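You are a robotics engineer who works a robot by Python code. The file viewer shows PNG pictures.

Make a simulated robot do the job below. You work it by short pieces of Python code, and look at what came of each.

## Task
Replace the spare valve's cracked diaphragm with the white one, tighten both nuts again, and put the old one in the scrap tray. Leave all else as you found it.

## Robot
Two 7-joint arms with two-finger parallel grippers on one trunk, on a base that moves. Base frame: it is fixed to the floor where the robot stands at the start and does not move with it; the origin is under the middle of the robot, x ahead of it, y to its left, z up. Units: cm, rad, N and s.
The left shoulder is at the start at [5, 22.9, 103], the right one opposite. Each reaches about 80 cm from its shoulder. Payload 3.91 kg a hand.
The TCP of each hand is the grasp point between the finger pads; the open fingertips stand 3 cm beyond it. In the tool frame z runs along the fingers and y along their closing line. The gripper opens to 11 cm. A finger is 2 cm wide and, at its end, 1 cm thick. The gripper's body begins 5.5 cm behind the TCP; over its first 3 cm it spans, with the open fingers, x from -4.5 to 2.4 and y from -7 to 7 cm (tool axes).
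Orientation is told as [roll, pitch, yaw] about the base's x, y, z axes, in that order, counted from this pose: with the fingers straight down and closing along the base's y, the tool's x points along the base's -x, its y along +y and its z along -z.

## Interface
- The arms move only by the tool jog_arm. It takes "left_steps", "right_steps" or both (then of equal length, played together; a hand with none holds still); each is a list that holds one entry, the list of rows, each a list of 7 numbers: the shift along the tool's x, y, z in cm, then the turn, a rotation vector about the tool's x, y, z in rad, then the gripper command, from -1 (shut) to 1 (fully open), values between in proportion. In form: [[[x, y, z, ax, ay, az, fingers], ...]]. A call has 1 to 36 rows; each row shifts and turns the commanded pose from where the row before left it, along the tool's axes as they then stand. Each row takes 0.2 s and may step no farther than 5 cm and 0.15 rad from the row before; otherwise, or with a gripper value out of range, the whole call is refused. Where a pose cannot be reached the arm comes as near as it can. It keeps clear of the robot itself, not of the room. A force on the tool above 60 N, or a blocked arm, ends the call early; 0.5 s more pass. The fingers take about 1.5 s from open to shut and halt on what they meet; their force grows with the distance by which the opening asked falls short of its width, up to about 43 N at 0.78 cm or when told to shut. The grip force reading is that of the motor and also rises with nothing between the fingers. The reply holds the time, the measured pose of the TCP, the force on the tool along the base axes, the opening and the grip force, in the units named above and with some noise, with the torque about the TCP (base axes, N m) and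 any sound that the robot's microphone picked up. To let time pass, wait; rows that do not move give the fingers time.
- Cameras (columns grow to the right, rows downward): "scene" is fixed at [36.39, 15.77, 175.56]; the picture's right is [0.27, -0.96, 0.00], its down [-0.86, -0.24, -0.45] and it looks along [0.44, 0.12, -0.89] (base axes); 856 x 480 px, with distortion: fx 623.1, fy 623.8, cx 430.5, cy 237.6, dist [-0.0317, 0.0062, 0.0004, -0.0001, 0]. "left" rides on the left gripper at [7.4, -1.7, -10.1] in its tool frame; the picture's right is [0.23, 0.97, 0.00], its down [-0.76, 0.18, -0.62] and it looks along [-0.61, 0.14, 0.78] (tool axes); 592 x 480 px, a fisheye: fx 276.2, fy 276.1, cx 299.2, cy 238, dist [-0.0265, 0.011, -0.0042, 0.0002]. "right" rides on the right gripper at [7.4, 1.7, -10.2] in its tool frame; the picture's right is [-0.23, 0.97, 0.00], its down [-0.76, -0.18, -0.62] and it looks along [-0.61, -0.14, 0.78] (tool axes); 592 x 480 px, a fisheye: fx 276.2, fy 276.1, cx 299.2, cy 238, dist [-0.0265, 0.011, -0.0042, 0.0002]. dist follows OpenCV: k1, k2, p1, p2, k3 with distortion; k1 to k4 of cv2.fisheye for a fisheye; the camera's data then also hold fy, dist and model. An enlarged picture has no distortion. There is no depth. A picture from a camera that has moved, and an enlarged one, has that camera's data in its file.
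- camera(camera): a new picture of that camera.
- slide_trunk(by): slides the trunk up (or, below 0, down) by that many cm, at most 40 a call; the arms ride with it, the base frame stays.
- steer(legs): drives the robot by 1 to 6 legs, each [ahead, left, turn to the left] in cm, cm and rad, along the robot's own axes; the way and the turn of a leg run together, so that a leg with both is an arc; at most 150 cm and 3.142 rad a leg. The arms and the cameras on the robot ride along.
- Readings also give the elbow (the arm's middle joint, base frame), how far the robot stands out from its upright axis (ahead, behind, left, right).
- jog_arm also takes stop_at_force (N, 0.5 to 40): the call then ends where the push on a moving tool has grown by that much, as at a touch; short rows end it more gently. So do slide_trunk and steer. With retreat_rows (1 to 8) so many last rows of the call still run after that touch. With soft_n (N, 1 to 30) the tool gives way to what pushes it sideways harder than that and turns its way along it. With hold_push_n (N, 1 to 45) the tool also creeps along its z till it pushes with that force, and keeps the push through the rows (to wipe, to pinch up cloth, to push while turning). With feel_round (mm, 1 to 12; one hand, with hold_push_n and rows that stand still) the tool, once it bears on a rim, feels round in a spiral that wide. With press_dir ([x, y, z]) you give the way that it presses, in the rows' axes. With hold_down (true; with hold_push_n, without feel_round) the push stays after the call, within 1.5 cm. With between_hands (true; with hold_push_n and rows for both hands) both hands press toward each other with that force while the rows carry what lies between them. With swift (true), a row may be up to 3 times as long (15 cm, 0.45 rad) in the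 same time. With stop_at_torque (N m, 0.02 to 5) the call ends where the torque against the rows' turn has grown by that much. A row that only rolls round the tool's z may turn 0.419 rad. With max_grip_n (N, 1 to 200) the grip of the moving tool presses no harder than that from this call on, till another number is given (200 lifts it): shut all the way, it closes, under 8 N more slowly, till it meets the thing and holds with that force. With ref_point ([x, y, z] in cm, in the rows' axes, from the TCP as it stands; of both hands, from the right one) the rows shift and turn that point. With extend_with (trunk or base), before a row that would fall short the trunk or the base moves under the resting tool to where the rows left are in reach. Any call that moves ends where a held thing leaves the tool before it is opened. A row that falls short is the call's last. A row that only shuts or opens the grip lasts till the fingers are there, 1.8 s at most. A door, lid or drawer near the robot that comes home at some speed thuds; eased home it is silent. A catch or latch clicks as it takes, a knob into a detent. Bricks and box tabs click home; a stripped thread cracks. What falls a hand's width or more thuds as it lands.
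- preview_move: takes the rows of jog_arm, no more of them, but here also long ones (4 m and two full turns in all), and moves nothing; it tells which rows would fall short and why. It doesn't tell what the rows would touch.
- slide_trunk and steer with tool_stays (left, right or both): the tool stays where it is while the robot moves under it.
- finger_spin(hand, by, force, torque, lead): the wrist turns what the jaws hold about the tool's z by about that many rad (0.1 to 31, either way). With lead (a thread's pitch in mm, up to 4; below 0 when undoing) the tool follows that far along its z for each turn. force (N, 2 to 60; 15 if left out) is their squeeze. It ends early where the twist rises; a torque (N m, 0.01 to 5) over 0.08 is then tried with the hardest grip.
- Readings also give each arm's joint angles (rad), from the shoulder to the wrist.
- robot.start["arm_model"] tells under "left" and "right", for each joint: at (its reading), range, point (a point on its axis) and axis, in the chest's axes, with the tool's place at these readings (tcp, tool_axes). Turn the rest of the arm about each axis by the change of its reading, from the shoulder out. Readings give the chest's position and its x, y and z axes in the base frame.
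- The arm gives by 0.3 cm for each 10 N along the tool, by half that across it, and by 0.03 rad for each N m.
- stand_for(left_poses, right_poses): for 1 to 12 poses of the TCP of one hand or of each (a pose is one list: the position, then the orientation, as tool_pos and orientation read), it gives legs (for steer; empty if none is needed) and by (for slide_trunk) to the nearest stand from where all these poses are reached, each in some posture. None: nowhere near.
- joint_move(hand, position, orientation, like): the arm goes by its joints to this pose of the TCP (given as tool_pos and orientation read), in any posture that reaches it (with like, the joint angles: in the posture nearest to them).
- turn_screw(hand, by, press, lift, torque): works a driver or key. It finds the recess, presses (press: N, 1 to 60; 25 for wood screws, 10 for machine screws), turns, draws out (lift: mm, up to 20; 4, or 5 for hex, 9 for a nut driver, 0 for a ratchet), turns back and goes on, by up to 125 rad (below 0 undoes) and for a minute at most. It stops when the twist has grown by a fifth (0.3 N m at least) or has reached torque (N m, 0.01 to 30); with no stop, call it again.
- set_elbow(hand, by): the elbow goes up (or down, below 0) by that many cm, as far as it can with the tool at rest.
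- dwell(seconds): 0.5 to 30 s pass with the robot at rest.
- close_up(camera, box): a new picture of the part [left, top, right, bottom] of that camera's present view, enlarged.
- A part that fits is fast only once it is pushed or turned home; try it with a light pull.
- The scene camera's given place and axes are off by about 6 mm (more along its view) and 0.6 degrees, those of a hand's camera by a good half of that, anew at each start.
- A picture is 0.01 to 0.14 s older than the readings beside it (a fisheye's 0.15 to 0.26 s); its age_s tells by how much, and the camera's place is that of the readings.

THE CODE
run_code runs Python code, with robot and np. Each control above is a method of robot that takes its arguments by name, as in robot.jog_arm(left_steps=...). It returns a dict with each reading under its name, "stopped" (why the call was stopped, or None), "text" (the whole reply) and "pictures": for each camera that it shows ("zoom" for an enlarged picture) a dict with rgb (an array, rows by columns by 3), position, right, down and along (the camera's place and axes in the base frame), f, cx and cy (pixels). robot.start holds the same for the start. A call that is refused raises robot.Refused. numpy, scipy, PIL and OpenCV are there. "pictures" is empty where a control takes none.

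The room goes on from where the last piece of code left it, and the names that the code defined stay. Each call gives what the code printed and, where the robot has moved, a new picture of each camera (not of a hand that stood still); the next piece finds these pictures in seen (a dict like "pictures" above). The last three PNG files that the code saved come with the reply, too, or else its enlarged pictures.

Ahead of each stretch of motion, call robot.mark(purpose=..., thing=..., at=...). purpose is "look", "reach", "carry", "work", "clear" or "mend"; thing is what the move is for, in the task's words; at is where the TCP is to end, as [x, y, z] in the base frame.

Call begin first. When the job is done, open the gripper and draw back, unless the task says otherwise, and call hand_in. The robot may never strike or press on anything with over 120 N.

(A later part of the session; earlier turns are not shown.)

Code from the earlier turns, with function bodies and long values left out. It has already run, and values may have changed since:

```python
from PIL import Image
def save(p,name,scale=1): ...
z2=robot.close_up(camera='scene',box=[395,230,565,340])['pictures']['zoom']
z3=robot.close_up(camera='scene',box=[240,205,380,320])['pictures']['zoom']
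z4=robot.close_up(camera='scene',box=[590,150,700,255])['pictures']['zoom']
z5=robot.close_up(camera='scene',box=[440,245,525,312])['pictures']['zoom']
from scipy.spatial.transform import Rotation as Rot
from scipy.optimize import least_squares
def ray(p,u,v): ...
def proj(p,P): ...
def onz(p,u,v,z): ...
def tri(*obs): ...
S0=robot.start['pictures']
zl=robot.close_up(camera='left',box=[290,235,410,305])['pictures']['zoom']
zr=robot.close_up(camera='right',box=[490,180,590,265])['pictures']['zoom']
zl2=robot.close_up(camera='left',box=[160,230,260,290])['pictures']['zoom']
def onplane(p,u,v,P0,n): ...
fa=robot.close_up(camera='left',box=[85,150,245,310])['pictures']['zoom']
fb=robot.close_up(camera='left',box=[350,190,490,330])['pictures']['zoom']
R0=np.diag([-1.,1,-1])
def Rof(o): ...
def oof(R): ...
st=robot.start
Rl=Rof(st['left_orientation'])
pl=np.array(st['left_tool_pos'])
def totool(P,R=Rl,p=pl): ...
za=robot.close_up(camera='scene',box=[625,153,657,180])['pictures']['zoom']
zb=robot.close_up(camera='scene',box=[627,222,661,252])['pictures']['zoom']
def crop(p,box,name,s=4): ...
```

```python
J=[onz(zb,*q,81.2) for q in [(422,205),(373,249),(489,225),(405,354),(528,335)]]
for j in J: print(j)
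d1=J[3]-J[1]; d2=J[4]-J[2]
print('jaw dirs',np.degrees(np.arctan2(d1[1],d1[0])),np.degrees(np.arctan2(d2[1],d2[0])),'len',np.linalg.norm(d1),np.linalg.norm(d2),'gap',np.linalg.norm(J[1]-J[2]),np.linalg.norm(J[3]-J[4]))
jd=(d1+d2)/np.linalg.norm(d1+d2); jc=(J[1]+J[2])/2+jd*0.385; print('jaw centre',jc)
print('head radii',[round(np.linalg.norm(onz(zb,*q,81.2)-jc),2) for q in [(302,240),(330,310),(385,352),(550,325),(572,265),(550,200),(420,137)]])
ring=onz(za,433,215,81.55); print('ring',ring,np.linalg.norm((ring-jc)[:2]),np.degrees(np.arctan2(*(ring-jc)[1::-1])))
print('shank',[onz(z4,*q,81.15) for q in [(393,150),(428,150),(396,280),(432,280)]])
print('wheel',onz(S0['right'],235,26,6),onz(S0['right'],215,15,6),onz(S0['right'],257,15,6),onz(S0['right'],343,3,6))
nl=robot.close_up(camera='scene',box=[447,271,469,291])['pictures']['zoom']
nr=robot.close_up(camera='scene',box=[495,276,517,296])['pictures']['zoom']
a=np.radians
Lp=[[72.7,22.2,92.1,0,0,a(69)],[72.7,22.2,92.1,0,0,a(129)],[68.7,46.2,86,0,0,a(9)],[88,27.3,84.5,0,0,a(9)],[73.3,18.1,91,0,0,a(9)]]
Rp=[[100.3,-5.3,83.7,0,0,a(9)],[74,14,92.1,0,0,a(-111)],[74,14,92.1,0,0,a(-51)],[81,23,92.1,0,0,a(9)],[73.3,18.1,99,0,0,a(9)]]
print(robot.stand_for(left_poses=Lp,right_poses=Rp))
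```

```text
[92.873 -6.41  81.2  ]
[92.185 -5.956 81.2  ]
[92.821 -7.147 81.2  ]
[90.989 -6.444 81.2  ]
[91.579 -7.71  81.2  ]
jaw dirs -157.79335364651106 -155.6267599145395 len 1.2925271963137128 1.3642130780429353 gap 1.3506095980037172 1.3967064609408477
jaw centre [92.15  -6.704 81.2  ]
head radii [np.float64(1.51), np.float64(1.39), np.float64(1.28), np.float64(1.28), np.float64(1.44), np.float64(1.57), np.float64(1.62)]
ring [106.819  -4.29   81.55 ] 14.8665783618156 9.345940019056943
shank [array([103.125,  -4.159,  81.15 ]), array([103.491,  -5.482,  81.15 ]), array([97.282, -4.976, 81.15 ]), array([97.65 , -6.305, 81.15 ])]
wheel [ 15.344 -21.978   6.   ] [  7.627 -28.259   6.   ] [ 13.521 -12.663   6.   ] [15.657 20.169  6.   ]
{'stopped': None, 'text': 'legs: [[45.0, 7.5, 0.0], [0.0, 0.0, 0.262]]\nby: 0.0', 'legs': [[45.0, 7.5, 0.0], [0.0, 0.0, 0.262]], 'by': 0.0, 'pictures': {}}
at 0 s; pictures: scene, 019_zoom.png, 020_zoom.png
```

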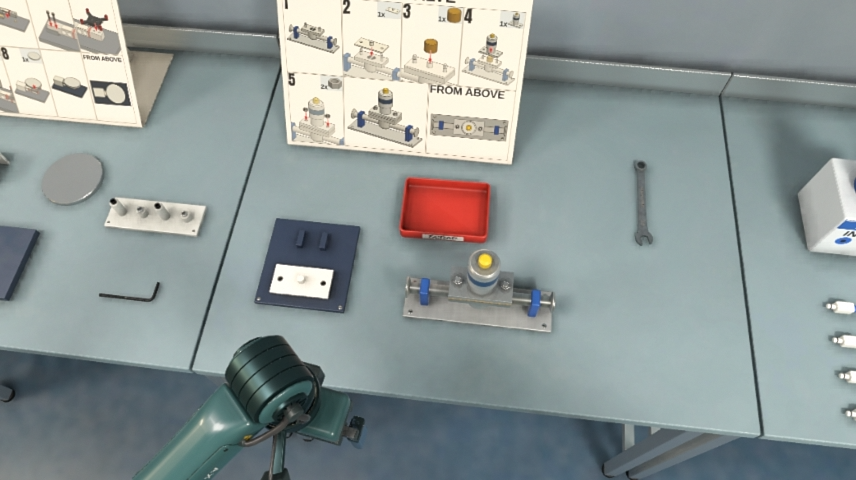

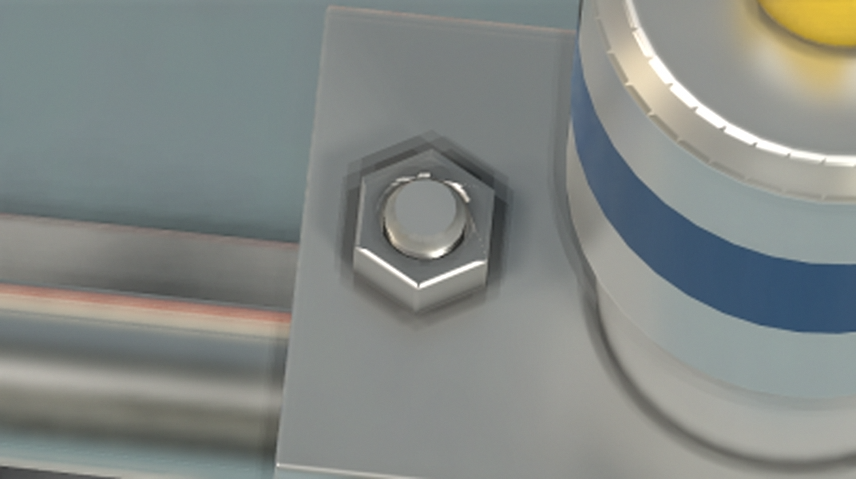

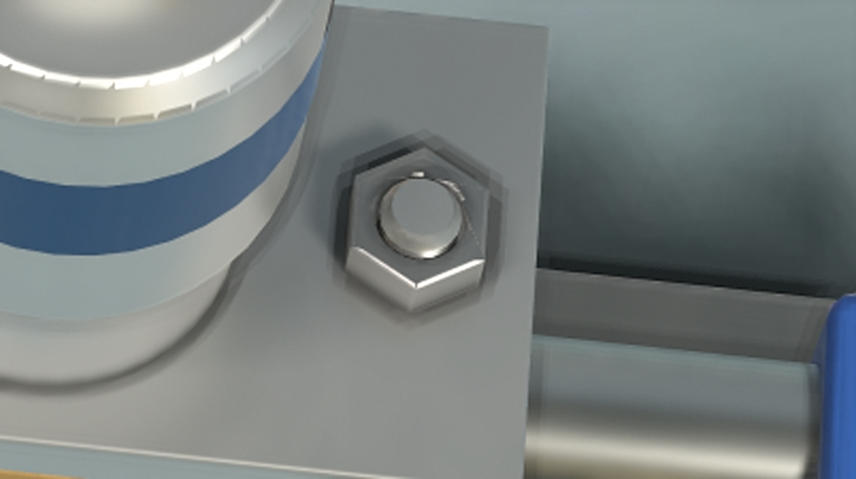

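```python
AM=robot.start['arm_model']
def fk(h,q):
    m=AM[h]; R=np.eye(3); t=np.zeros(3); pts=[]
    for i in range(7):
        p=np.array(m['point'][i]); axx=np.array(m['axis'][i]); axx=axx/np.linalg.norm(axx)
        pts.append(R@p+t)
        Ri=Rot.from_rotvec(axx*(q[i]-m['at'][i])).as_matrix()
        t=R@(p-Ri@p)+t; R=R@Ri
    return R@np.array(m['tcp'])+t, R@np.array(m['tool_axes']).T, np.array(pts)
def Rz(t): return Rot.from_euler('z',t).as_matrix()
def ik(h,P,R,q0,stand=(0,0,0,103),w=0.02):
    Pc=Rz(-stand[2])@(np.array(P)-[stand[0],stand[1],stand[3]]); Rc=Rz(-stand[2])@R
    lo,hi=np.array(AM[h]['range']).T
    def f(q):
        p,r,_=fk(h,q); return np.r_[p-Pc,30*Rot.from_matrix(r@Rc.T).as_rotvec(),w*(q-q0)]
    s=least_squares(f,np.clip(q0,lo+1e-3,hi-1e-3),bounds=(lo,hi))
    return s.x,np.linalg.norm(s.fun[:6]),fk(h,s.x)[2][3]
qL=np.array(AM['left']['at']); qR=np.array(AM['right']['at'])
print(fk('left',qL)[:2])
for stand in [(30,11.3,a(9),115),(35,12,a(9),112),(35,12,a(9),120),(33,6,a(20),112),(38,12.5,a(9),115)]:
    print(stand)
    for h,Ps,q0 in (('left',Lp,qL),('right',Rp,qR)):
        for P in Ps:
            q,e,el=ik(h,P[:3],Rof(P[3:]),q0,stand); print('  ',h,P[:3],round(np.degrees(P[5])),q.round(2),round(e,2),el.round(0))
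```

```text
(array([46.7 , 33.52, -1.57]), array([[-1.   , -0.001, -0.   ],
       [-0.001,  1.   , -0.   ],
       [ 0.   , -0.   , -1.   ]]))
(30, 11.3, np.float64(0.15707963267948966), 115)
   left [72.7, 22.2, 92.1] 69 [ 1.34  0.37 -1.41  1.7  -1.77  1.67 -0.8 ] 0.0 [34. 32. -6.]
   left [72.7, 22.2, 92.1] 129 [ 1.26  0.36 -1.32  1.7  -1.84  1.74  0.23] 0.0 [33. 32. -9.]
   left [68.7, 46.2, 86] 9 [ 1.28  1.03 -1.53  1.83 -1.77  1.41 -2.33] 0.0 [22. 48. -5.]
   left [88, 27.3, 84.5] 9 [ 1.35  0.08 -1.53  0.74 -1.74  1.42 -2.47] 0.0 [35. 24. -7.]
   left [73.3, 18.1, 91] 9 [ 1.38  0.25 -1.49  1.6  -1.76  1.61 -1.8 ] 0.0 [35. 29. -6.]
   right [100.3, -5.3, 83.7] 9 [ 1.38  0.25 -1.61  0.37 -1.57  1.33 -3.  ] 2.19 [ 35. -28.  -6.]
   right [74, 14, 92.1] -111 [ 1.39  0.38 -1.47  1.7  -1.73  1.62  0.26] 0.0 [ 34. -33.  -5.]
   right [74, 14, 92.1] -51 [ 1.44  0.39 -1.53  1.7  -1.69  1.57 -0.78] 0.0 [ 34. -33.  -4.]
   right [81, 23, 92.1] 9 [ 1.5   0.02 -1.59  1.09 -1.62  1.52 -2.08] 0.0 [ 36. -22.  -2.]
   right [73.3, 18.1, 99] 9 [ 1.59  0.26 -1.5   1.61 -1.55  1.65 -1.79] 0.0 [ 35. -29.   1.]
(35, 12, np.float64(0.15707963267948966), 112)
   left [72.7, 22.2, 92.1] 69 [ 1.4   0.41 -1.41  1.9  -1.69  1.71 -0.63] 0.0 [34. 34. -5.]
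   left [72.7, 22.2, 92.1] 129 [ 1.34  0.4  -1.35  1.9  -1.73  1.76  0.41] 0.0 [34. 33. -6.]
   left [68.7, 46.2, 86] 9 [ 1.33  1.17 -1.53  2.06 -1.74  1.46 -2.24] 0.0 [19. 51. -3.]
   left [88, 27.3, 84.5] 9 [ 1.36  0.27 -1.51  1.18 -1.76  1.5  -2.23] 0.0 [35. 29. -6.]
   left [73.3, 18.1, 91] 9 [ 1.41  0.29 -1.47  1.81 -1.7   1.66 -1.63] 0.0 [35. 30. -5.]
   right [100.3, -5.3, 83.7] 9 [ 1.41  0.47 -1.58  0.8  -1.62  1.41 -2.81] 0.0 [ 33. -35.  -5.]
   right [74, 14, 92.1] -111 [ 1.45  0.42 -1.47  1.9  -1.66  1.66  0.43] 0.0 [ 34. -34.  -3.]
   right [74, 14, 92.1] -51 [ 1.48  0.42 -1.51  1.9  -1.64  1.62 -0.62] 0.0 [ 34. -34.  -2.]
   right [81, 23, 92.1] 9 [ 1.54  0.11 -1.56  1.37 -1.6   1.57 -1.88] 0.0 [ 36. -24.  -1.]
   right [73.3, 18.1, 99] 9 [ 1.63  0.28 -1.44  1.79 -1.48  1.7  -1.62] 0.0 [ 35. -30.   2.]
(35, 12, np.float64(0.15707963267948966), 120)
   left [72.7, 22.2, 92.1] 69 [ 1.17  0.41 -1.41  1.86 -1.93  1.67 -0.69] 0.0 [ 32.  33. -11.]
   left [72.7, 22.2, 92.1] 129 [ 1.02  0.37 -1.24  1.86 -2.04  1.8   0.3 ] 0.0 [ 30.  32. -15.]
   left [68.7, 46.2, 86] 9 [ 1.18  1.11 -1.6   1.96 -1.89  1.29 -2.24] 0.0 [19. 50. -6.]
   left [88, 27.3, 84.5] 9 [ 1.24  0.22 -1.55  1.05 -1.83  1.37 -2.29] 0.0 [ 34.  28. -10.]
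   left [73.3, 18.1, 91] 9 [ 1.24  0.28 -1.53  1.76 -1.89  1.58 -1.68] 0.0 [ 34.  30. -10.]
   right [100.3, -5.3, 83.7] 9 [ 1.28  0.36 -1.6   0.59 -1.62  1.28 -2.91] 0.0 [ 33. -32.  -9.]
   right [74, 14, 92.1] -111 [ 1.19  0.41 -1.43  1.86 -1.91  1.65  0.36] 0.0 [ 32. -33. -11.]
   right [74, 14, 92.1] -51 [ 1.3   0.42 -1.56  1.86 -1.83  1.55 -0.65] 0.0 [ 33. -34.  -8.]
   right [81, 23, 92.1] 9 [ 1.41  0.09 -1.64  1.32 -1.7   1.45 -1.9 ] 0.0 [ 36. -24.  -5.]
   right [73.3, 18.1, 99] 9 [ 1.5   0.29 -1.55  1.81 -1.64  1.58 -1.62] 0.0 [ 35. -30.  -2.]
(33, 6, np.float64(0.3490658503988659), 112)
   left [72.7, 22.2, 92.1] 69 [ 1.42  0.31 -1.42  1.69 -1.7   1.69 -0.92] 0.0 [35. 30. -4.]
   left [72.7, 22.2, 92.1] 129 [ 1.37  0.3  -1.36  1.69 -1.74  1.74  0.12] 0.0 [35. 30. -6.]
   left [68.7, 46.2, 86] 9 [ 1.35  0.9  -1.49  1.71 -1.72  1.5  -2.52] 0.0 [25. 46. -4.]
   left [88, 27.3, 84.5] 9 [ 1.4  -0.04 -1.53  0.69 -1.72  1.47 -2.6 ] 0.0 [35. 20. -5.]
   left [73.3, 18.1, 91] 9 [ 1.44  0.19 -1.48  1.62 -1.7   1.64 -1.91] 0.0 [36. 27. -4.]
   right [100.3, -5.3, 83.7] 9 [ 1.4   0.65 -1.57  0.94 -1.62  1.41 -2.66] 0.0 [ 30. -40.  -4.]
   right [74, 14, 92.1] -111 [ 1.45  0.48 -1.46  1.85 -1.66  1.65  0.51] 0.0 [ 33. -35.  -3.]
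   right [74, 14, 92.1] -51 [ 1.48  0.48 -1.5   1.85 -1.64  1.62 -0.53] 0.0 [ 33. -35.  -2.]
   right [81, 23, 92.1] 9 [ 1.54  0.18 -1.55  1.29 -1.6   1.57 -1.84] 0.0 [ 36. -26.  -1.]
   right [73.3, 18.1, 99] 9 [ 1.63  0.34 -1.45  1.73 -1.49  1.7  -1.56] 0.0 [ 35. -31.   2.]
(38, 12.5, np.float64(0.15707963267948966), 115)
   left [72.7, 22.2, 92.1] 69 [ 1.28  0.42 -1.4   2.   -1.79  1.72 -0.55] 0.0 [33. 34. -8.]
   left [72.7, 22.2, 92.1] 129 [ 1.17  0.4  -1.29  2.   -1.86  1.82  0.47] 0.0 [ 32.  33. -11.]
   left [68.7, 46.2, 86] 9 [ 1.27  1.22 -1.59  2.15 -1.82  1.38 -2.19] 0.0 [17. 51. -4.]
   left [88, 27.3, 84.5] 9 [ 1.3   0.32 -1.52  1.32 -1.81  1.47 -2.14] 0.0 [34. 31. -8.]
   left [73.3, 18.1, 91] 9 [ 1.33  0.29 -1.49  1.9  -1.79  1.65 -1.55] 0.0 [34. 30. -7.]
   right [100.3, -5.3, 83.7] 9 [ 1.36  0.58 -1.6   1.01 -1.65  1.36 -2.7 ] 0.0 [ 31. -38.  -6.]
   right [74, 14, 92.1] -111 [ 1.32  0.43 -1.44  2.   -1.77  1.69  0.5 ] 0.0 [ 33. -34.  -7.]
   right [74, 14, 92.1] -51 [ 1.4   0.43 -1.52  2.   -1.73  1.62 -0.53] 0.0 [ 34. -34.  -5.]
   right [81, 23, 92.1] 9 [ 1.49  0.14 -1.59  1.5  -1.65  1.53 -1.78] 0.0 [ 36. -25.  -3.]
   right [73.3, 18.1, 99] 9 [ 1.58  0.29 -1.48  1.91 -1.53  1.66 -1.52] 0.0 [ 35. -30.   0.]
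at 0 s; pictures: none, as the robot has not moved
```

```python
LOG=[]; PICS={}
def brief(r,hands=('left','right')):
    s='t=%.1f stopped=%s'%(r['t'],r['stopped'])
    for h in hands:
        if h+'_tool_pos' in r:
            s+='\n %s pos %s ori %s F %s T %s w %s gf %s'%(h,r[h+'_tool_pos'],np.degrees(r[h+'_orientation']).round(2),r[h+'_force'],r[h+'_torque'],r[h+'_grip_width'],r[h+'_grip_force'])
    print(s)
robot.mark(purpose='reach',thing='spanner and spare valve',at=[76.5,15.8,118.4])
r=robot.steer(legs=[[35.9,9.1,0.164]])
print(r['text'])
PICS['d0']={c:robot.camera(camera=c)['pictures'][c] for c in ('left','right','scene')}
print({k:(v if k!='rgb' else v.shape) for k,v in PICS['d0']['scene'].items()})
```

```text
t: 2.6
left_tool_pos: [75.39, 52.61, 101.42]
left_orientation: [-0.001, -0.001, 0.164]
left_force: [-0.1, -0.1, 0.4]
left_torque: [0.0, 0.0, 0.01]
left_grip_width: 11.01
left_grip_force: 0.1
left_joint angles: [1.78, 0.976, -1.306, 1.548, -1.452, 2.011, -2.525]
left_elbow: [50.29, 62.3, 107.58]
right_tool_pos: [76.37, 15.89, 109.19]
right_orientation: [0.0, -0.001, 0.163]
right_force: [0.2, -0.2, 1.0]
right_torque: [0.0, 0.03, -0.01]
right_grip_width: 11.01
right_grip_force: 0.1
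right_joint angles: [1.951, 0.239, -1.248, 1.426, -1.232, 2.011, -1.819]
right_elbow: [72.25, -10.68, 114.96]
trunk travel left (down, up): [-25.0, 25.3]
robot x, y, heading: [34.67, 12.06, 0.158]
stands out: [51.5, 29.5, 54.1, 35.2]
chest position: [34.68, 12.06, 102.96]
chest axes: [[0.9868, 0.162, -0.0002], [-0.162, 0.9868, -0.0001], [0.0002, 0.0002, 1.0]]
{'position': array([ 36.39,  15.77, 175.56]), 'right': array([ 0.267, -0.964,  0.   ]), 'down': array([-0.859, -0.238, -0.453]), 'along': array([ 0.437,  0.121, -0.891]), 'f': 623.1, 'cx': 430.5, 'cy': 237.6, 'fy': 623.8, 'dist': array([-0.032,  0.006,  0.   , -0.   ,  0.   ]), 'model': 'radial', 'age_s': 0.097, 'rgb': (480, 856, 3)}
at 3 s; pictures: scene, right, left
```

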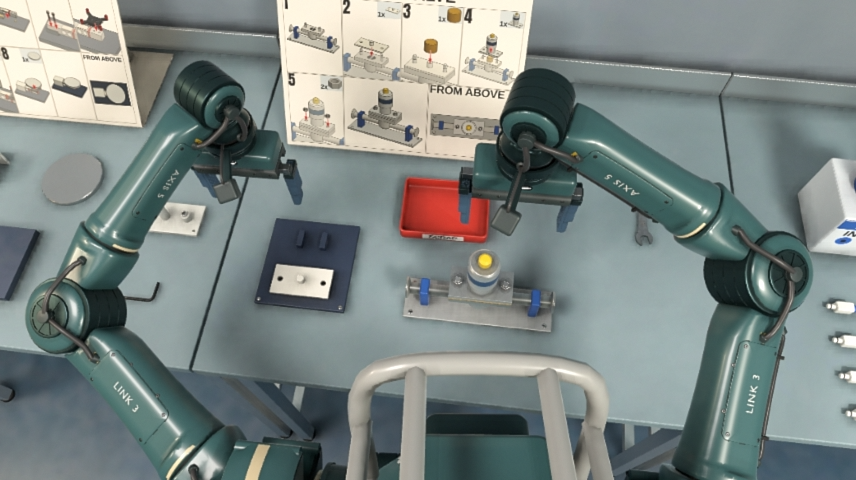

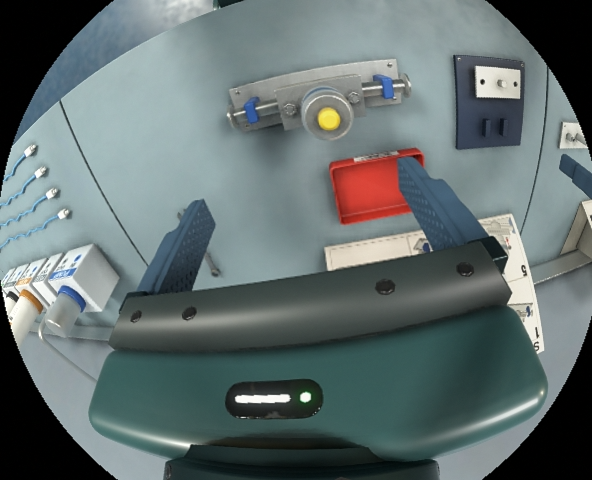

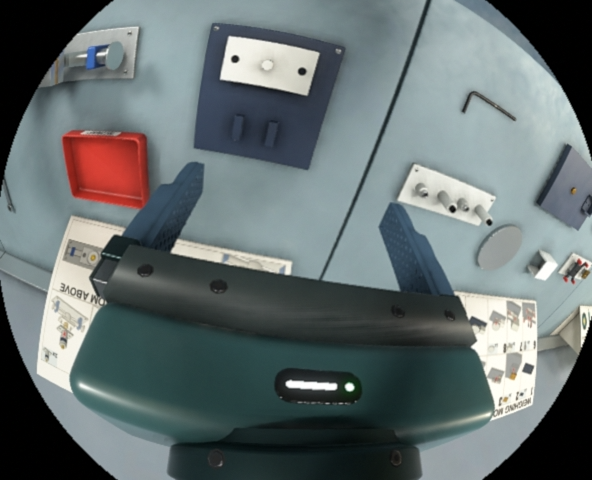

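```python
rr=[robot.camera(camera='right') for _ in range(6)]
print(rr[0].keys())
for x in rr: print(x.get('t'),x.get('right_tool_pos'),x['pictures']['right']['position'],x['pictures']['right']['along'])
def zoom(cam,box): return robot.close_up(camera=cam,box=box)['pictures']['zoom']
a1=zoom('right',[220,45,420,150]); a2=zoom('right',[270,70,375,145]); a3=zoom('right',[440,45,545,155])
```

```text
dict_keys(['stopped', 'text', 'taken', 'pictures'])
None None [ 68.52  16.57 119.45] [ 0.623 -0.041 -0.781]
None None [ 68.52  16.57 119.45] [ 0.623 -0.041 -0.781]
None None [ 68.52  16.57 119.45] [ 0.623 -0.041 -0.781]
None None [ 68.52  16.57 119.45] [ 0.623 -0.041 -0.781]
None None [ 68.52  16.57 119.45] [ 0.623 -0.041 -0.781]
None None [ 68.52  16.57 119.45] [ 0.623 -0.041 -0.781]
at 3 s; pictures: 034_zoom.png, 035_zoom.png, 036_zoom.png
```

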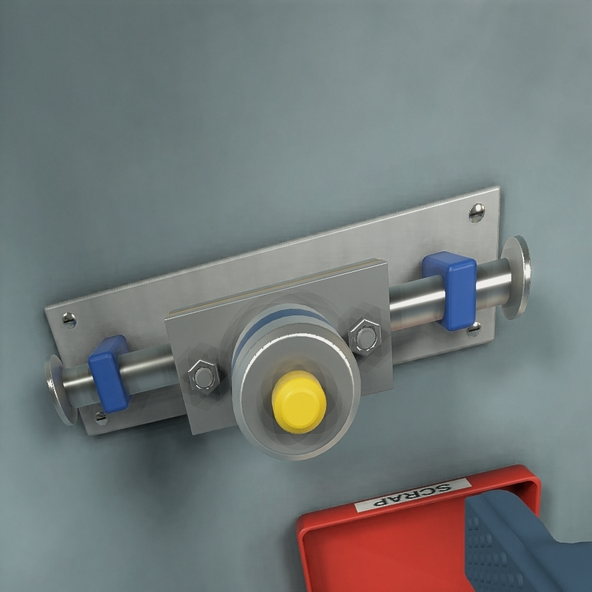

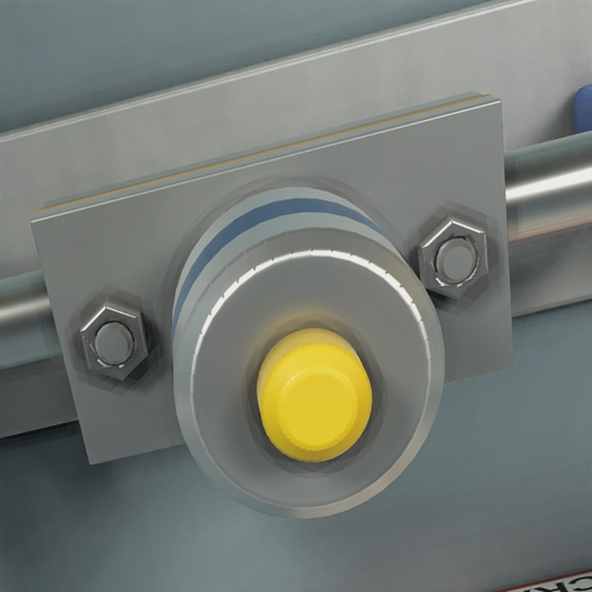

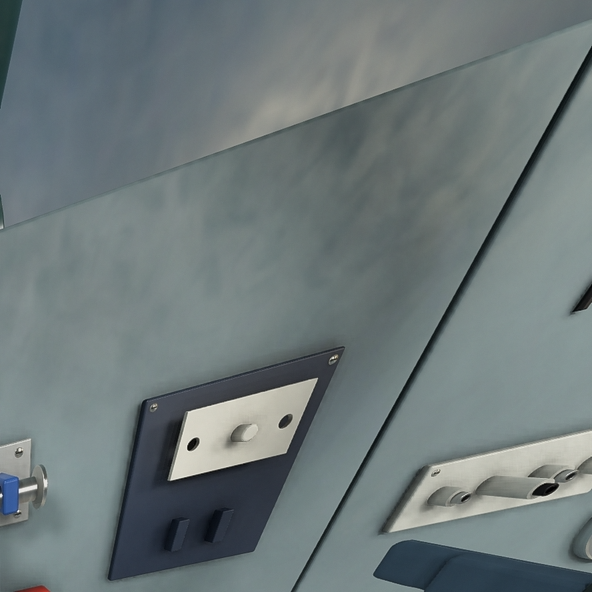

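```python
b1=zoom('left',[190,10,355,175]); b2=zoom('left',[30,15,150,100]); b3=zoom('right',[120,185,240,305])
```

```text
at 3 s; pictures: 037_zoom.png, 038_zoom.png, 039_zoom.png
```

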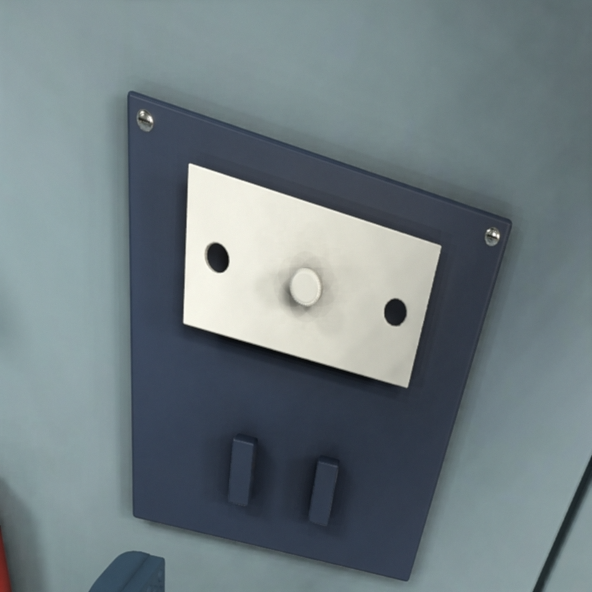

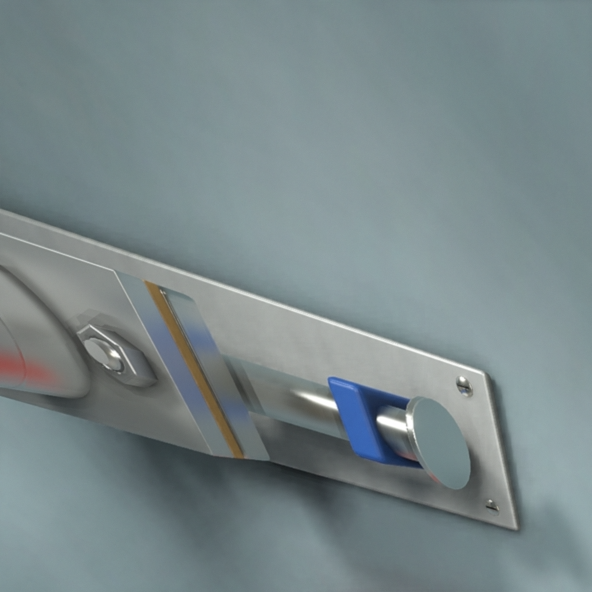

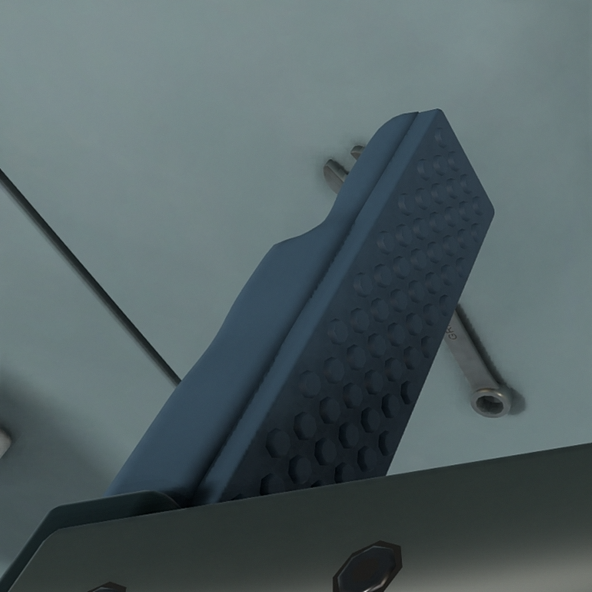

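```python
c1=zoom('right',[380,145,450,215]); c2=zoom('left',[150,150,220,220]); c3=zoom('left',[365,190,425,250])
```

```text
at 3 s; pictures: 040_zoom.png, 041_zoom.png, 042_zoom.png
```

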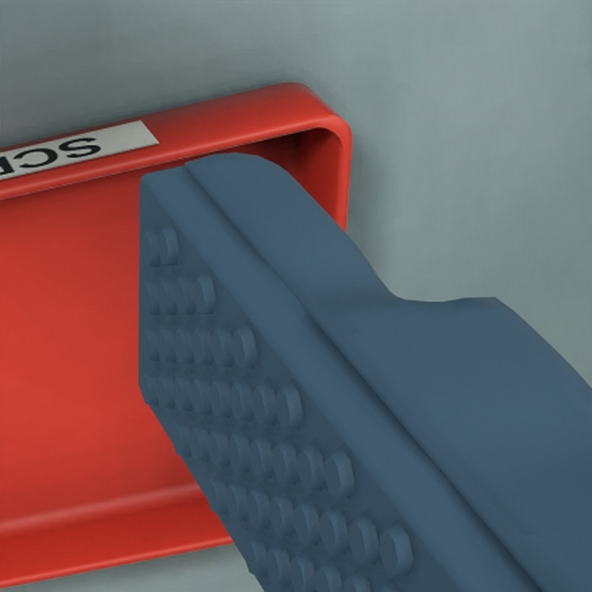

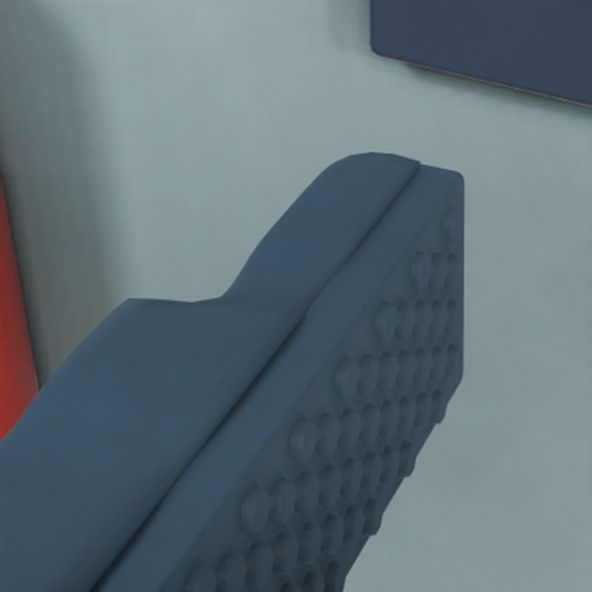

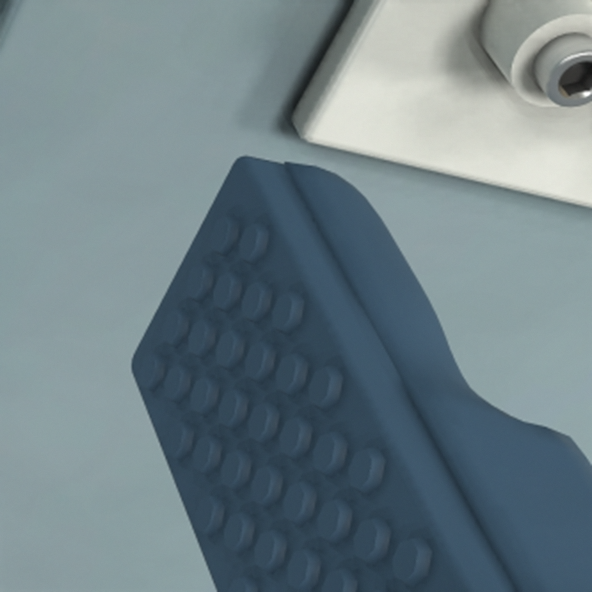

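```python
OBS=[]   # (cam, stand id, pic, name, u, v, sigma px)
def add(cam,sid,pic,d,s=1.0):
    for k,(u,v) in d.items(): OBS.append((cam,sid,pic,k,u,v,s))
FOBS=[]  # finger corners: cam,pic,toolR,toolp,sx,sy,width,u,v
def tp(r,h): return Rof(r[h+'_orientation']),np.array(r[h+'_tool_pos'])
rd0=r
add('scene','s',z3,dict(dL=(213,389),dR=(553,426),wNL=(260,361),wNR=(502,386),wFR=(527,270),wFL=(289,246),whL=(303,306),whR=(483,325),wk=(387,303)),1.0)
add('scene','s',z2,dict(vNL=(123,353),vNR=(707,416)),1.0)
add('scene','s',z5,dict(fNL=(183,361),fNR=(639,408),fFR=(651,194),fFL=(205,150),yt=(446,95)),1.5)
add('scene','s',nl,dict(sL=(423,205)),2.5); add('scene','s',nr,dict(sR=(420,206)),2.5)
add('scene','s',za,dict(ring=(433,215)),3)
add('left','l0',zl,dict(dL=(463,272),dR=(77,249),wNL=(411,315),wNR=(132,300),whL=(360,362)),1.2)
add('left','l0',zl2,dict(vNL=(462,284)),1.2)
add('right','r0',zr,dict(dL=(331,222),dR=(121,278),wNL=(314,250),wNR=(160,288),whL=(281,281),whR=(172,308)),1.2)
add('right','r1',a1,dict(vNL=(477,212),vNR=(69,319)),1.0)
add('right','r1',a2,dict(fNL=(500,100),fNR=(32,221),fFR=(90,464),fFL=(513,368),sL=(456,261),sR=(113,345),yt=(320,408)),1.2)
add('right','r1',a3,dict(dL=(334,358),dR=(153,407),wNL=(319,377),wNR=(187,411),wFR=(168,481),wFL=(286,453),whL=(286,421),whR=(193,444),wk=(249,432)),1.0)
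add('right','r1',b3,dict(ring=(490,404)),1.5)
add('left','l1',b1,dict(dL=(492,236),dR=(145,120),wNL=(442,246),wNR=(189,163),wFR=(183,324),wFL=(408,388),whL=(395,312),whR=(217,257),wk=(306,286)),1.0)
add('left','l1',b2,dict(vNL=(464,385),fNL=(114,270),fFL=(212,456),sL=(95,350)),1.5)
def addf(cam,pic,r,d,s=2.):
    R,p=tp(r,cam)
    for (sx,sy),(u,v) in d.items(): FOBS.append((cam,pic,R,p,sx,sy,r[cam+'_grip_width'],u,v,s))
addf('right',c1,rd0,{(1,1):(140,175),(-1,1):(140,392)},3)
addf('right',b3,rd0,{(1,-1):(440,108),(-1,-1):(495,212)},2)
addf('left',c2,rd0,{(1,-1):(464,173),(-1,-1):(463,379)},3)
addf('left',c3,rd0,{(1,1):(240,154),(-1,1):(131,366)},3)
CAL={c:np.zeros(6) for c in ('scene','left','right')}
def fix(p,c,e=None):
    # corrected picture; c = camera error (translation, rotation in camera axes); e = pose noise (base axes)
    if isinstance(c,str): c=CAL[c]
    B=np.array([p['right'],p['down'],p['along']]).T
    U,_,Vt=np.linalg.svd(B); B=U@Vt
    pos=p['position']+B@c[:3]; B=B@Rot.from_rotvec(c[3:]).as_matrix()
    if e is not None: pos=pos+e[:3]; B=Rot.from_rotvec(e[3:]).as_matrix()@B
    q=dict(p); q.update(position=pos,right=B[:,0],down=B[:,1],along=B[:,2]); return q
LM={}; EXTRA=[]
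def BA(verbose=True):
    global FG,SN
    names=sorted({o[3] for o in OBS}); sids=sorted({o[1] for o in OBS if o[0]!='scene'})
    names=[n for n in names if len({o[1] for o in OBS if o[3]==n})>1]
    obs=[o for o in OBS if o[3] in names]
    X0=[LM[n] if n in LM else tri(*[(o[2],o[4],o[5]) for o in obs if o[3]==n])[0] for n in names]
    x0=np.r_[CAL['scene'],CAL['left'],CAL['right'],[1,0.03,3],np.zeros(6*len(sids)),np.ravel(X0)]
    def un(x):
        return dict(scene=x[:6],left=x[6:12],right=x[12:18]),x[18:21],dict(zip(sids,x[21:21+6*len(sids)].reshape(-1,6))),dict(zip(names,x[21+6*len(sids):].reshape(-1,3)))
    def f(x):
        c,g,e,L=un(x); res=[]; cache={}
        for cam,sid,p,n,u,v,s in obs:
            k=id(p)
            if k not in cache: cache[k]=fix(p,c[cam],e.get(sid))
            res+=list((proj(cache[k],L[n])-[u,v])/s)
        for cam,p,R,t,sx,sy,w,u,v,s in FOBS:
            k=(id(p),0)
            if k not in cache: cache[k]=fix(p,c[cam])
            res+=list((proj(cache[k],t+R@[sx*g[0],sy*(w/2+g[1]),g[2]])-[u,v])/s)
        res+=list(c['scene']/[.4,.4,.6,.008,.008,.008])
        for h in ('left','right'): res+=list(c[h]/[.25,.25,.35,.005,.005,.005])
        res+=list((g-[0.97,0.03,3])/[.05,.05,.1])
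        for s in sids: res+=list(e[s]/[.05,.05,.05,.001,.001,.001])
        for fn in EXTRA: res+=list(fn(L))
        return np.array(res)
    s=least_squares(f,x0,x_scale='jac',loss='soft_l1',f_scale=2.0)
    c,FG,SN,L=un(s.x); CAL.update(c); LM.update(L)
    cov=np.linalg.inv(s.jac.T@s.jac); sd=un(np.sqrt(np.diag(cov)))[3]
    if verbose:
        print('rms',np.sqrt(np.mean(s.fun**2)),'finger',FG)
        for k in c: print(k,c[k][:3],np.degrees(c[k][3:]))
        for n in names: print(n,L[n],sd[n])
        for i,o in enumerate(obs):
            if np.hypot(*s.fun[2*i:2*i+2])>2.5: print('  big',o[0],o[1],o[3],s.fun[2*i:2*i+2])
        print('finger res',s.fun[2*len(obs):2*len(obs)+2*len(FOBS)].round(1))
lev=lambda L,ns:[(L[n][2]-np.mean([L[m][2] for m in ns]))/0.01 for n in ns]
EXTRA=[lambda L:lev(L,['dL','dR'])+lev(L,['vNL','vNR'])+lev(L,['fNL','fNR','fFL','fFR'])+lev(L,['sL','sR'])+lev(L,['wNL','wNR','wFL','wFR','whL','whR'])]
BA()
```

```text
rms 0.5021971603196593 finger [0.967 0.02  3.062]
scene [ 0.528 -0.136  0.114] [ 0.558 -0.319  0.292]
left [ 0.047  0.168 -0.727] [ 0.032  0.284 -0.092]
right [-0.227  0.339  0.308] [-0.072 -0.007 -0.081]
dL [66.022 53.423 80.414] [0.095 0.075 0.175]
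dR [68.091 39.936 80.412] [0.093 0.06  0.174]
fFL [76.513 23.53  88.221] [0.091 0.055 0.175]
fFR [77.948 14.052 88.221] [0.097 0.06  0.175]
fNL [71.607 22.774 88.221] [0.086 0.053 0.175]
fNR [73.061 13.32  88.221] [0.09  0.059 0.175]
ring [109.241  -4.384  79.935] [0.449 0.215 0.502]
sL [74.205 21.977 89.178] [0.087 0.053 0.176]
sR [75.295 14.852 89.178] [0.092 0.056 0.177]
vNL [70.506 28.742 80.21 ] [0.095 0.059 0.185]
vNR [73.777  7.299 80.21 ] [0.107 0.083 0.185]
wFL [72.095 52.319 81.875] [0.098 0.075 0.173]
wFR [73.589 42.757 81.874] [0.096 0.064 0.173]
wNL [67.147 51.572 81.875] [0.093 0.07  0.173]
wNR [68.623 42.01  81.874] [0.092 0.06  0.173]
whL [69.791 50.769 81.876] [0.095 0.07  0.173]
whR [70.874 43.605 81.876] [0.094 0.063 0.173]
wk [70.328 47.19  83.033] [0.093 0.066 0.189]
yt [74.752 18.454 97.159] [0.107 0.053 0.276]
finger res [-0.1  0.6 -0.6 -0.   0.3 -0.3  0.2 -0.2 -0.1 -0.4 -0.4  0.1  0.6  0.2
  0.1  0.1]
at 3 s; pictures: none, as the robot has not moved
```

```python
ODO=np.zeros(3)
def odo(p,o):
    q=dict(p); R=Rz(o[2]); c=np.array([34.7,12.1,0])
    q.update(position=R@(p['position']-c)+c+[o[0],o[1],0],right=R@p['right'],down=R@p['down'],along=R@p['along']); return q
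def BA(verbose=True,show=None):
    global FG,SN,ODO
    names=sorted({o[3] for o in OBS}); sids=sorted({o[1] for o in OBS if o[0]!='scene'})
    names=[n for n in names if len({o[1] for o in OBS if o[3]==n})>1]
    obs=[o for o in OBS if o[3] in names]
    X0=[LM[n] if n in LM else tri(*[(o[2],o[4],o[5]) for o in obs if o[3]==n])[0] for n in names]
    x0=np.r_[CAL['scene'],CAL['left'],CAL['right'],[1,0.03,3],ODO,np.zeros(6*len(sids)),np.ravel(X0)]
    def un(x):
        return dict(scene=x[:6],left=x[6:12],right=x[12:18]),x[18:21],dict(zip(sids,x[24:24+6*len(sids)].reshape(-1,6))),dict(zip(names,x[24+6*len(sids):].reshape(-1,3))),x[21:24]
    def f(x):
        c,g,e,L,o=un(x); res=[]; cache={}
        for cam,sid,p,n,u,v,s in obs:
            k=id(p)
            if k not in cache:
                cache[k]=fix(p,c[cam],e.get(sid))
                if sid in('l0','r0'): cache[k]=odo(cache[k],o)
            res+=list((proj(cache[k],L[n])-[u,v])/s)
        for cam,p,R,t,sx,sy,w,u,v,s in FOBS:
            k=(id(p),0)
            if k not in cache: cache[k]=fix(p,c[cam])
            res+=list((proj(cache[k],t+R@[sx*g[0],sy*(w/2+g[1]),g[2]])-[u,v])/s)
        res+=list(c['scene']/[.6,.6,.8,.008,.008,.008])
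        for h in ('left','right'): res+=list(c[h]/[.25,.25,.45,.005,.005,.005])
        res+=list((g-[0.97,0.03,3])/[.05,.05,.1]); res+=list(o/[.4,.4,.005])
        for s in sids: res+=list(e[s]/[.05,.05,.05,.001,.001,.001])
        for fn in EXTRA: res+=list(fn(L))
        return np.array(res)
    s=least_squares(f,x0,x_scale='jac',loss='soft_l1',f_scale=2.0)
    c,FG,SN,L,ODO=un(s.x); CAL.update(c); LM.update(L)
    cov=np.linalg.inv(s.jac.T@s.jac); sd=un(np.sqrt(np.diag(cov)))[3]
    if verbose:
        print('rms',np.sqrt(np.mean(s.fun**2)),'finger',FG,'odo',ODO)
        for k in c: print(k,c[k][:3],np.degrees(c[k][3:]))
        for n in (show or names): print(n,L[n],sd[n])
        for i,o in enumerate(obs):
            if np.hypot(*s.fun[2*i:2*i+2])>2.5: print('  big',o[0],o[1],o[3],s.fun[2*i:2*i+2])
BA(show=['dL','vNL','vNR','sL','sR','fNL','wk','ring','yt'])
from scipy.interpolate import PchipInterpolator
def gcmd(w): return float(np.clip(2*w/11.0-1,-1,1))
CMD={h:np.r_[rd0[h+'_tool_pos'],rd0[h+'_orientation']] for h in('left','right')}
GR={'left':11.,'right':11.}
def path(h,wps,v=3.5,w=0.14,n=None,grip=None,gspan=(0,1),start=None):
    """smooth poses through waypoints [x,y,z,yaw] or 6-vectors; returns (poses, widths)"""
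    P=[np.array(CMD[h] if start is None else start,float)]+[np.array(p,float) if len(p)==6 else np.r_[p[:3],0,0,p[3]] for p in wps]
    P=np.array(P); d=[max(np.linalg.norm(b[:3]-a_[:3])/v,np.linalg.norm(b[3:]-a_[3:])/w,0.3) for a_,b in zip(P,P[1:])]
    s=np.r_[0,np.cumsum(d)]; sp=PchipInterpolator(s,P)
    u=np.linspace(0,s[-1],400); Q=sp(u)
    c=np.r_[0,np.cumsum(np.maximum(np.maximum(np.linalg.norm(np.diff(Q[:,:3],axis=0),axis=1)/v,np.linalg.norm(np.diff(Q[:,3:],axis=0),axis=1)/w),1e-9))]
    n=n or int(np.ceil(c[-1]))+2
    vel=np.minimum(np.minimum(np.arange(1,n+1)/2.5,np.arange(n,0,-1)/3.0),1); t=np.cumsum(vel)/vel.sum()
    poses=sp(np.interp(t*c[-1],c,u))
    g0=GR[h]; g1=g0 if grip is None else grip
    fr=np.clip((np.arange(1,n+1)/n-gspan[0])/max(gspan[1]-gspan[0],1e-6),0,1)
    return poses,g0+(g1-g0)*fr
def torows(h,poses,ws,start=None):
    p=np.array(CMD[h] if start is None else start,float); rows=[]
    for q,w in zip(poses,ws):
        R=Rof(p[3:]); rows.append([float(x) for x in np.r_[R.T@(q[:3]-p[:3]),Rot.from_matrix(R.T@Rof(q[3:])).as_rotvec(),gcmd(w)]]); p=q
    return rows
def meas(r,h):
    m=np.r_[r[h+'_tool_pos'],r[h+'_orientation']]; m[5]+=2*np.pi*np.round((CMD[h][5]-m[5])/(2*np.pi)); return m
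def run(left=None,right=None,quiet=False,preview=False,**kw):
    global last
    args={}
    for h,x in (('left',left),('right',right)):
        if x is not None: args[h+'_steps']=[torows(h,*x)]
    if preview: print(robot.preview_move(**args)['text']); return
    r=robot.jog_arm(**args,**kw); last=r
    for h,x in (('left',left),('right',right)):
        if x is not None:
            CMD[h]=np.array(x[0][-1]); GR[h]=float(x[1][-1])
            if r['stopped']: CMD[h]=meas(r,h)
            LOG.append((h,CMD[h].copy(),meas(r,h),r[h+'_force'],r[h+'_torque'],r[h+'_grip_width'],r['stopped']))
            if not quiet:
                brief(r,(h,)); e=meas(r,h)-CMD[h]; print('   meas-cmd',e[:3].round(2),np.degrees(e[3:]).round(2))
    return r
zt=LM['ring'][2]
sb=fix(zb,'scene'); J=[onz(sb,*q,80.15) for q in [(422,205),(373,249),(489,225),(405,354),(528,335)]]
d1=J[3]-J[1]; d2=J[4]-J[2]; jd=(d1+d2)/np.linalg.norm(d1+d2); jc=(J[1]+J[2])/2+jd*0.385
s4=fix(z4,'scene'); sh=[onz(s4,*q,80.1) for q in [(393,150),(428,150),(396,280),(432,280)]]
m1=(sh[0]+sh[1])/2; m2=(sh[2]+sh[3])/2; sd_=(m1-m2)/np.linalg.norm(m1-m2)
print('jaw',jc,np.degrees(np.arctan2(jd[1],jd[0])),'shank',m1,m2,np.degrees(np.arctan2(sd_[1],sd_[0])))
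G=m2+sd_*((jc-m2)@sd_+8.5); print('grip',G)
pp=path('right',[[G[0]-6,G[1]+5,102,a(9)],[G[0],G[1],90,a(9)],[G[0],G[1],82.7,a(9)]],grip=4)
print(len(pp[0])); run(right=pp,preview=True)
for dx in (7.5,8.5,9.5):
    Rr,pr=tp(rd0,'right'); print(dx,proj(fix(PICS['d0']['right'],'right'),pr+Rr@[dx+1.2,0,2.7]))
```

```text
rms 0.4807812833055867 finger [0.967 0.017 3.058] odo [-0.03  -0.022  0.001]
scene [ 0.663 -0.219  0.134] [ 0.502 -0.397  0.305]
left [ 0.048  0.169 -0.722] [ 0.03   0.282 -0.081]
right [-0.227  0.343  0.317] [-0.057 -0.012 -0.071]
dL [66.014 53.442 80.384] [0.098 0.09  0.209]
vNL [70.499 28.741 80.188] [0.096 0.063 0.216]
vNR [73.769  7.299 80.189] [0.112 0.099 0.217]
sL [74.203 21.971 89.162] [0.09  0.057 0.201]
sR [75.291 14.846 89.162] [0.096 0.065 0.201]
fNL [71.603 22.769 88.205] [0.088 0.057 0.2  ]
wk [70.325 47.201 83.005] [0.095 0.074 0.217]
ring [109.087  -4.324  80.047] [0.478 0.239 0.522]
yt [74.739 18.441 97.19 ] [0.11  0.058 0.295]
jaw [93.805 -6.622 80.15 ] -157.02405926994743 shank [105.16   -4.754  80.1  ] [99.211 -5.566 80.1  ] 7.766097901731952
grip [102.185  -5.16   80.1  ]
16
every row is in reach
7.5 [255.453  33.201]
8.5 [249.874  14.036]
9.5 [244.422  -4.479]
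at 3 s; pictures: scene
```

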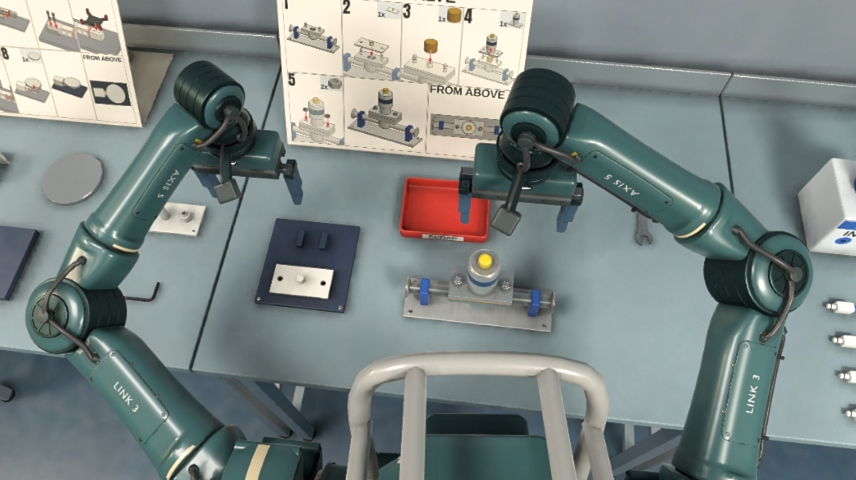

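```python
robot.mark(purpose='reach',thing='spanner',at=[102.2,-5.2,82.7])
r=run(right=path('right',[[G[0]-7,G[1]+5,99,a(8.3)],[G[0],G[1],87.5,a(8)]],grip=3.6,gspan=(0.1,0.8)))
r2=r; print(r['text'])
e1=zoom('right',[210,20,350,160]); e2=zoom('right',[220,120,380,280])
PICS['r2']=robot.camera(camera='right')['pictures']['right']
```

```text
t=6.3 stopped=None
 right pos [102.15, -5.08, 87.56] ori [0.11 0.06 8.08] F [-0.2, 0.0, -0.6] T [-0.02, 0.02, -0.02] w 3.65 gf 0.1
   meas-cmd [-0.03  0.08  0.06] [0.11 0.06 0.08]
t: 6.3
left_tool_pos: [75.41, 52.63, 101.44]
left_orientation: [-0.001, -0.001, 0.164]
left_force: [0.2, 0.0, -0.6]
left_torque: [-0.01, -0.01, 0.02]
left_grip_width: 11.01
left_grip_force: 0.0
left_joint angles: [1.778, 0.977, -1.306, 1.55, -1.452, 2.007, -2.525]
left_elbow: [50.49, 62.93, 107.41]
right_tool_pos: [102.15, -5.08, 87.56]
right_orientation: [0.002, 0.001, 0.141]
right_force: [-0.2, 0.0, -0.6]
right_torque: [-0.02, 0.02, -0.02]
right_grip_width: 3.65
right_grip_force: 0.1
right_joint angles: [1.686, 0.403, -1.742, 0.663, -1.405, 1.578, -2.869]
right_elbow: [73.84, -15.3, 106.11]
right joints allow a turn about the tool's z of: [5.934, 0.0]
trunk travel left (down, up): [-25.0, 25.3]
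robot x, y, heading: [34.72, 12.08, 0.158]
stands out: [68.2, 29.5, 54.1, 39.2]
chest position: [34.84, 12.01, 103.2]
chest axes: [[0.9868, 0.1621, 0.0001], [-0.1621, 0.9868, 0.0], [-0.0001, 0.0, 1.0]]
at 6 s; pictures: scene, right, 046_zoom.png, 047_zoom.png
```

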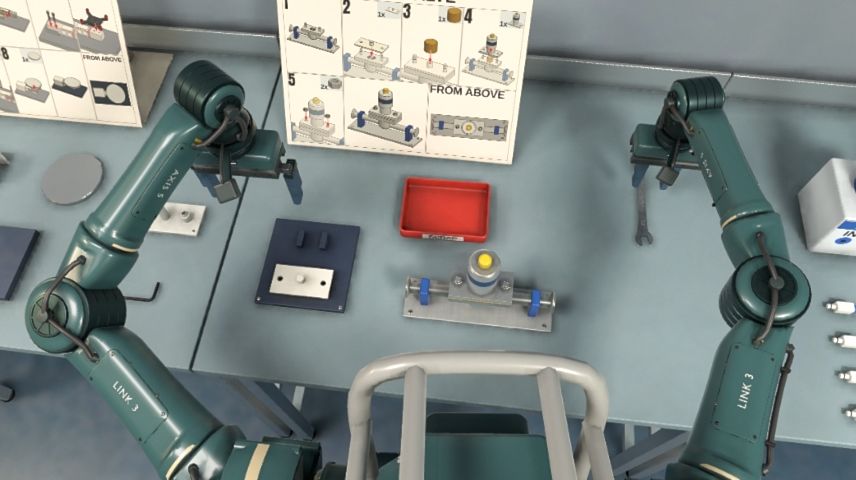

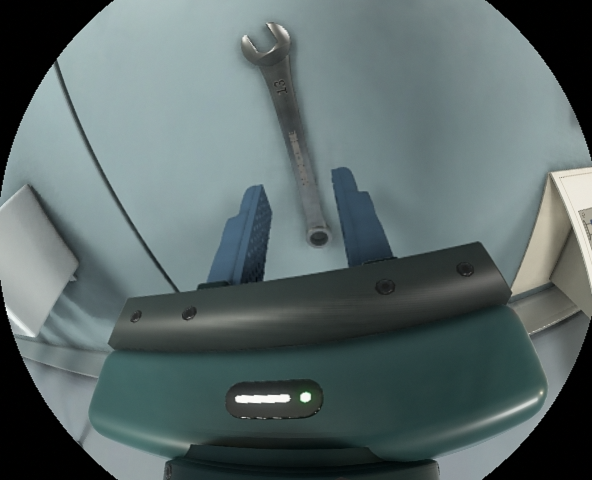

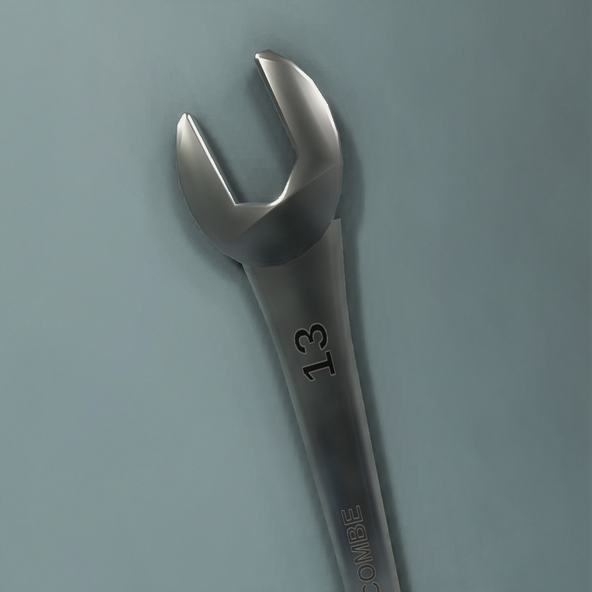

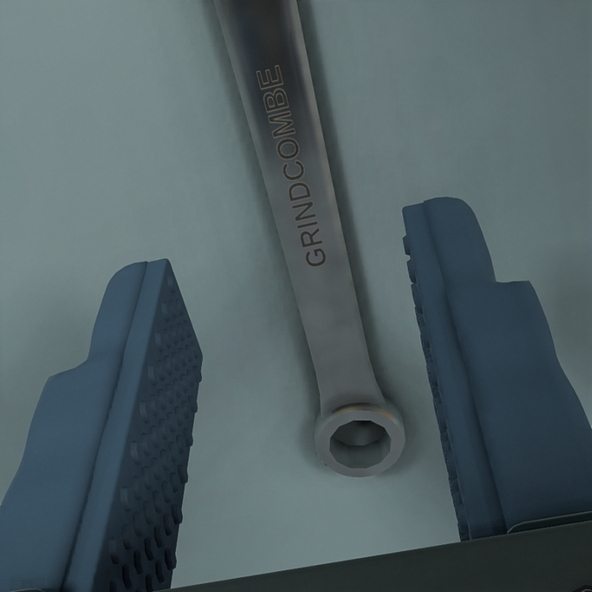

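```python
add('scene','s',zb,dict(jA=(422,205),jP=(373,249),jM=(489,225),tP=(405,354),tM=(528,335)),3)
add('right','r2',e1,dict(jA=(275,205),jM=(236,205),jP=(298,157),tM=(186,113),tP=(256,54)),1.5)
add('right','r2',e2,dict(ring=(360,445)),1.5)
addf('right',e2,r2,{(1,-1):(167,258),(-1,-1):(203,357),(1,1):(402,207)},1.5)
EXTRA.append(lambda L:lev(L,['jA','jP','jM','tP','tM']))
BA(show=['dL','vNL','sL','sR','fNL','wk','ring','jA','jP','jM','tP','tM'])
zs=LM['jA'][2]
q1=fix(e1,'right',SN['r2']); q2=fix(e2,'right',SN['r2'])
sh=[onz(q2,*q,zs-0.05) for q in [(221,35),(301,20),(297,300),(357,288)]]
m1=(sh[0]+sh[1])/2; m2=(sh[2]+sh[3])/2; sd_=(m2-m1)/np.linalg.norm(m2-m1)
jd=(LM['tP']-LM['jP'])+(LM['tM']-LM['jM']); jd/=np.linalg.norm(jd); jc=(LM['jP']+LM['jM'])/2+jd*0.385
print(m1,m2,np.linalg.norm(sh[0]-sh[1]),np.linalg.norm(sh[2]-sh[3]),'shank dir',np.degrees(np.arctan2(sd_[1],sd_[0])),'jaw',jc,np.degrees(np.arctan2(jd[1],jd[0])),'gap',np.linalg.norm(LM['jP']-LM['jM']))
dd=LM['ring']-jc; print('ring dir',np.degrees(np.arctan2(dd[1],dd[0])))
G=m1+sd_*((jc-m1)@sd_+8.5); print('grip',G)
```

```text
rms 0.7267849118903452 finger [0.978 0.112 3.07 ] odo [0.033 0.026 0.001]
scene [ 0.488 -0.145  0.081] [ 0.557 -0.317  0.296]
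left [ 0.075  0.187 -0.973] [-0.027  0.197 -0.103]
right [-0.143  0.32   0.077] [-0.158 -0.1   -0.064]
dL [65.947 53.377 80.65 ] [0.094 0.086 0.188]
vNL [70.404 28.732 80.487] [0.084 0.058 0.194]
sL [74.079 21.992 89.457] [0.079 0.051 0.184]
sR [75.163 14.886 89.457] [0.082 0.051 0.184]
fNL [71.489 22.789 88.5  ] [0.078 0.052 0.182]
wk [70.24  47.153 83.265] [0.089 0.072 0.198]
ring [108.701  -4.2    80.65 ] [0.183 0.067 0.253]
jA [94.374 -6.272 80.501] [0.086 0.059 0.176]
jP [93.744 -5.779 80.499] [0.085 0.059 0.176]
jM [94.311 -6.996 80.501] [0.086 0.06  0.176]
tP [92.425 -6.273 80.503] [0.085 0.059 0.176]
tM [93.025 -7.586 80.502] [0.085 0.061 0.176]
[99.127 -5.531 80.451] [104.629  -4.713  80.451] 1.4586813610385032 1.3187361467168737 shank dir 8.455754136723652 jaw [93.672 -6.535 80.501] -157.40816775483933 gap 1.3421748904055488
ring dir 8.831277990180935
grip [102.052  -5.097  80.451]
at 6 s; pictures: none, as the robot has not moved
```

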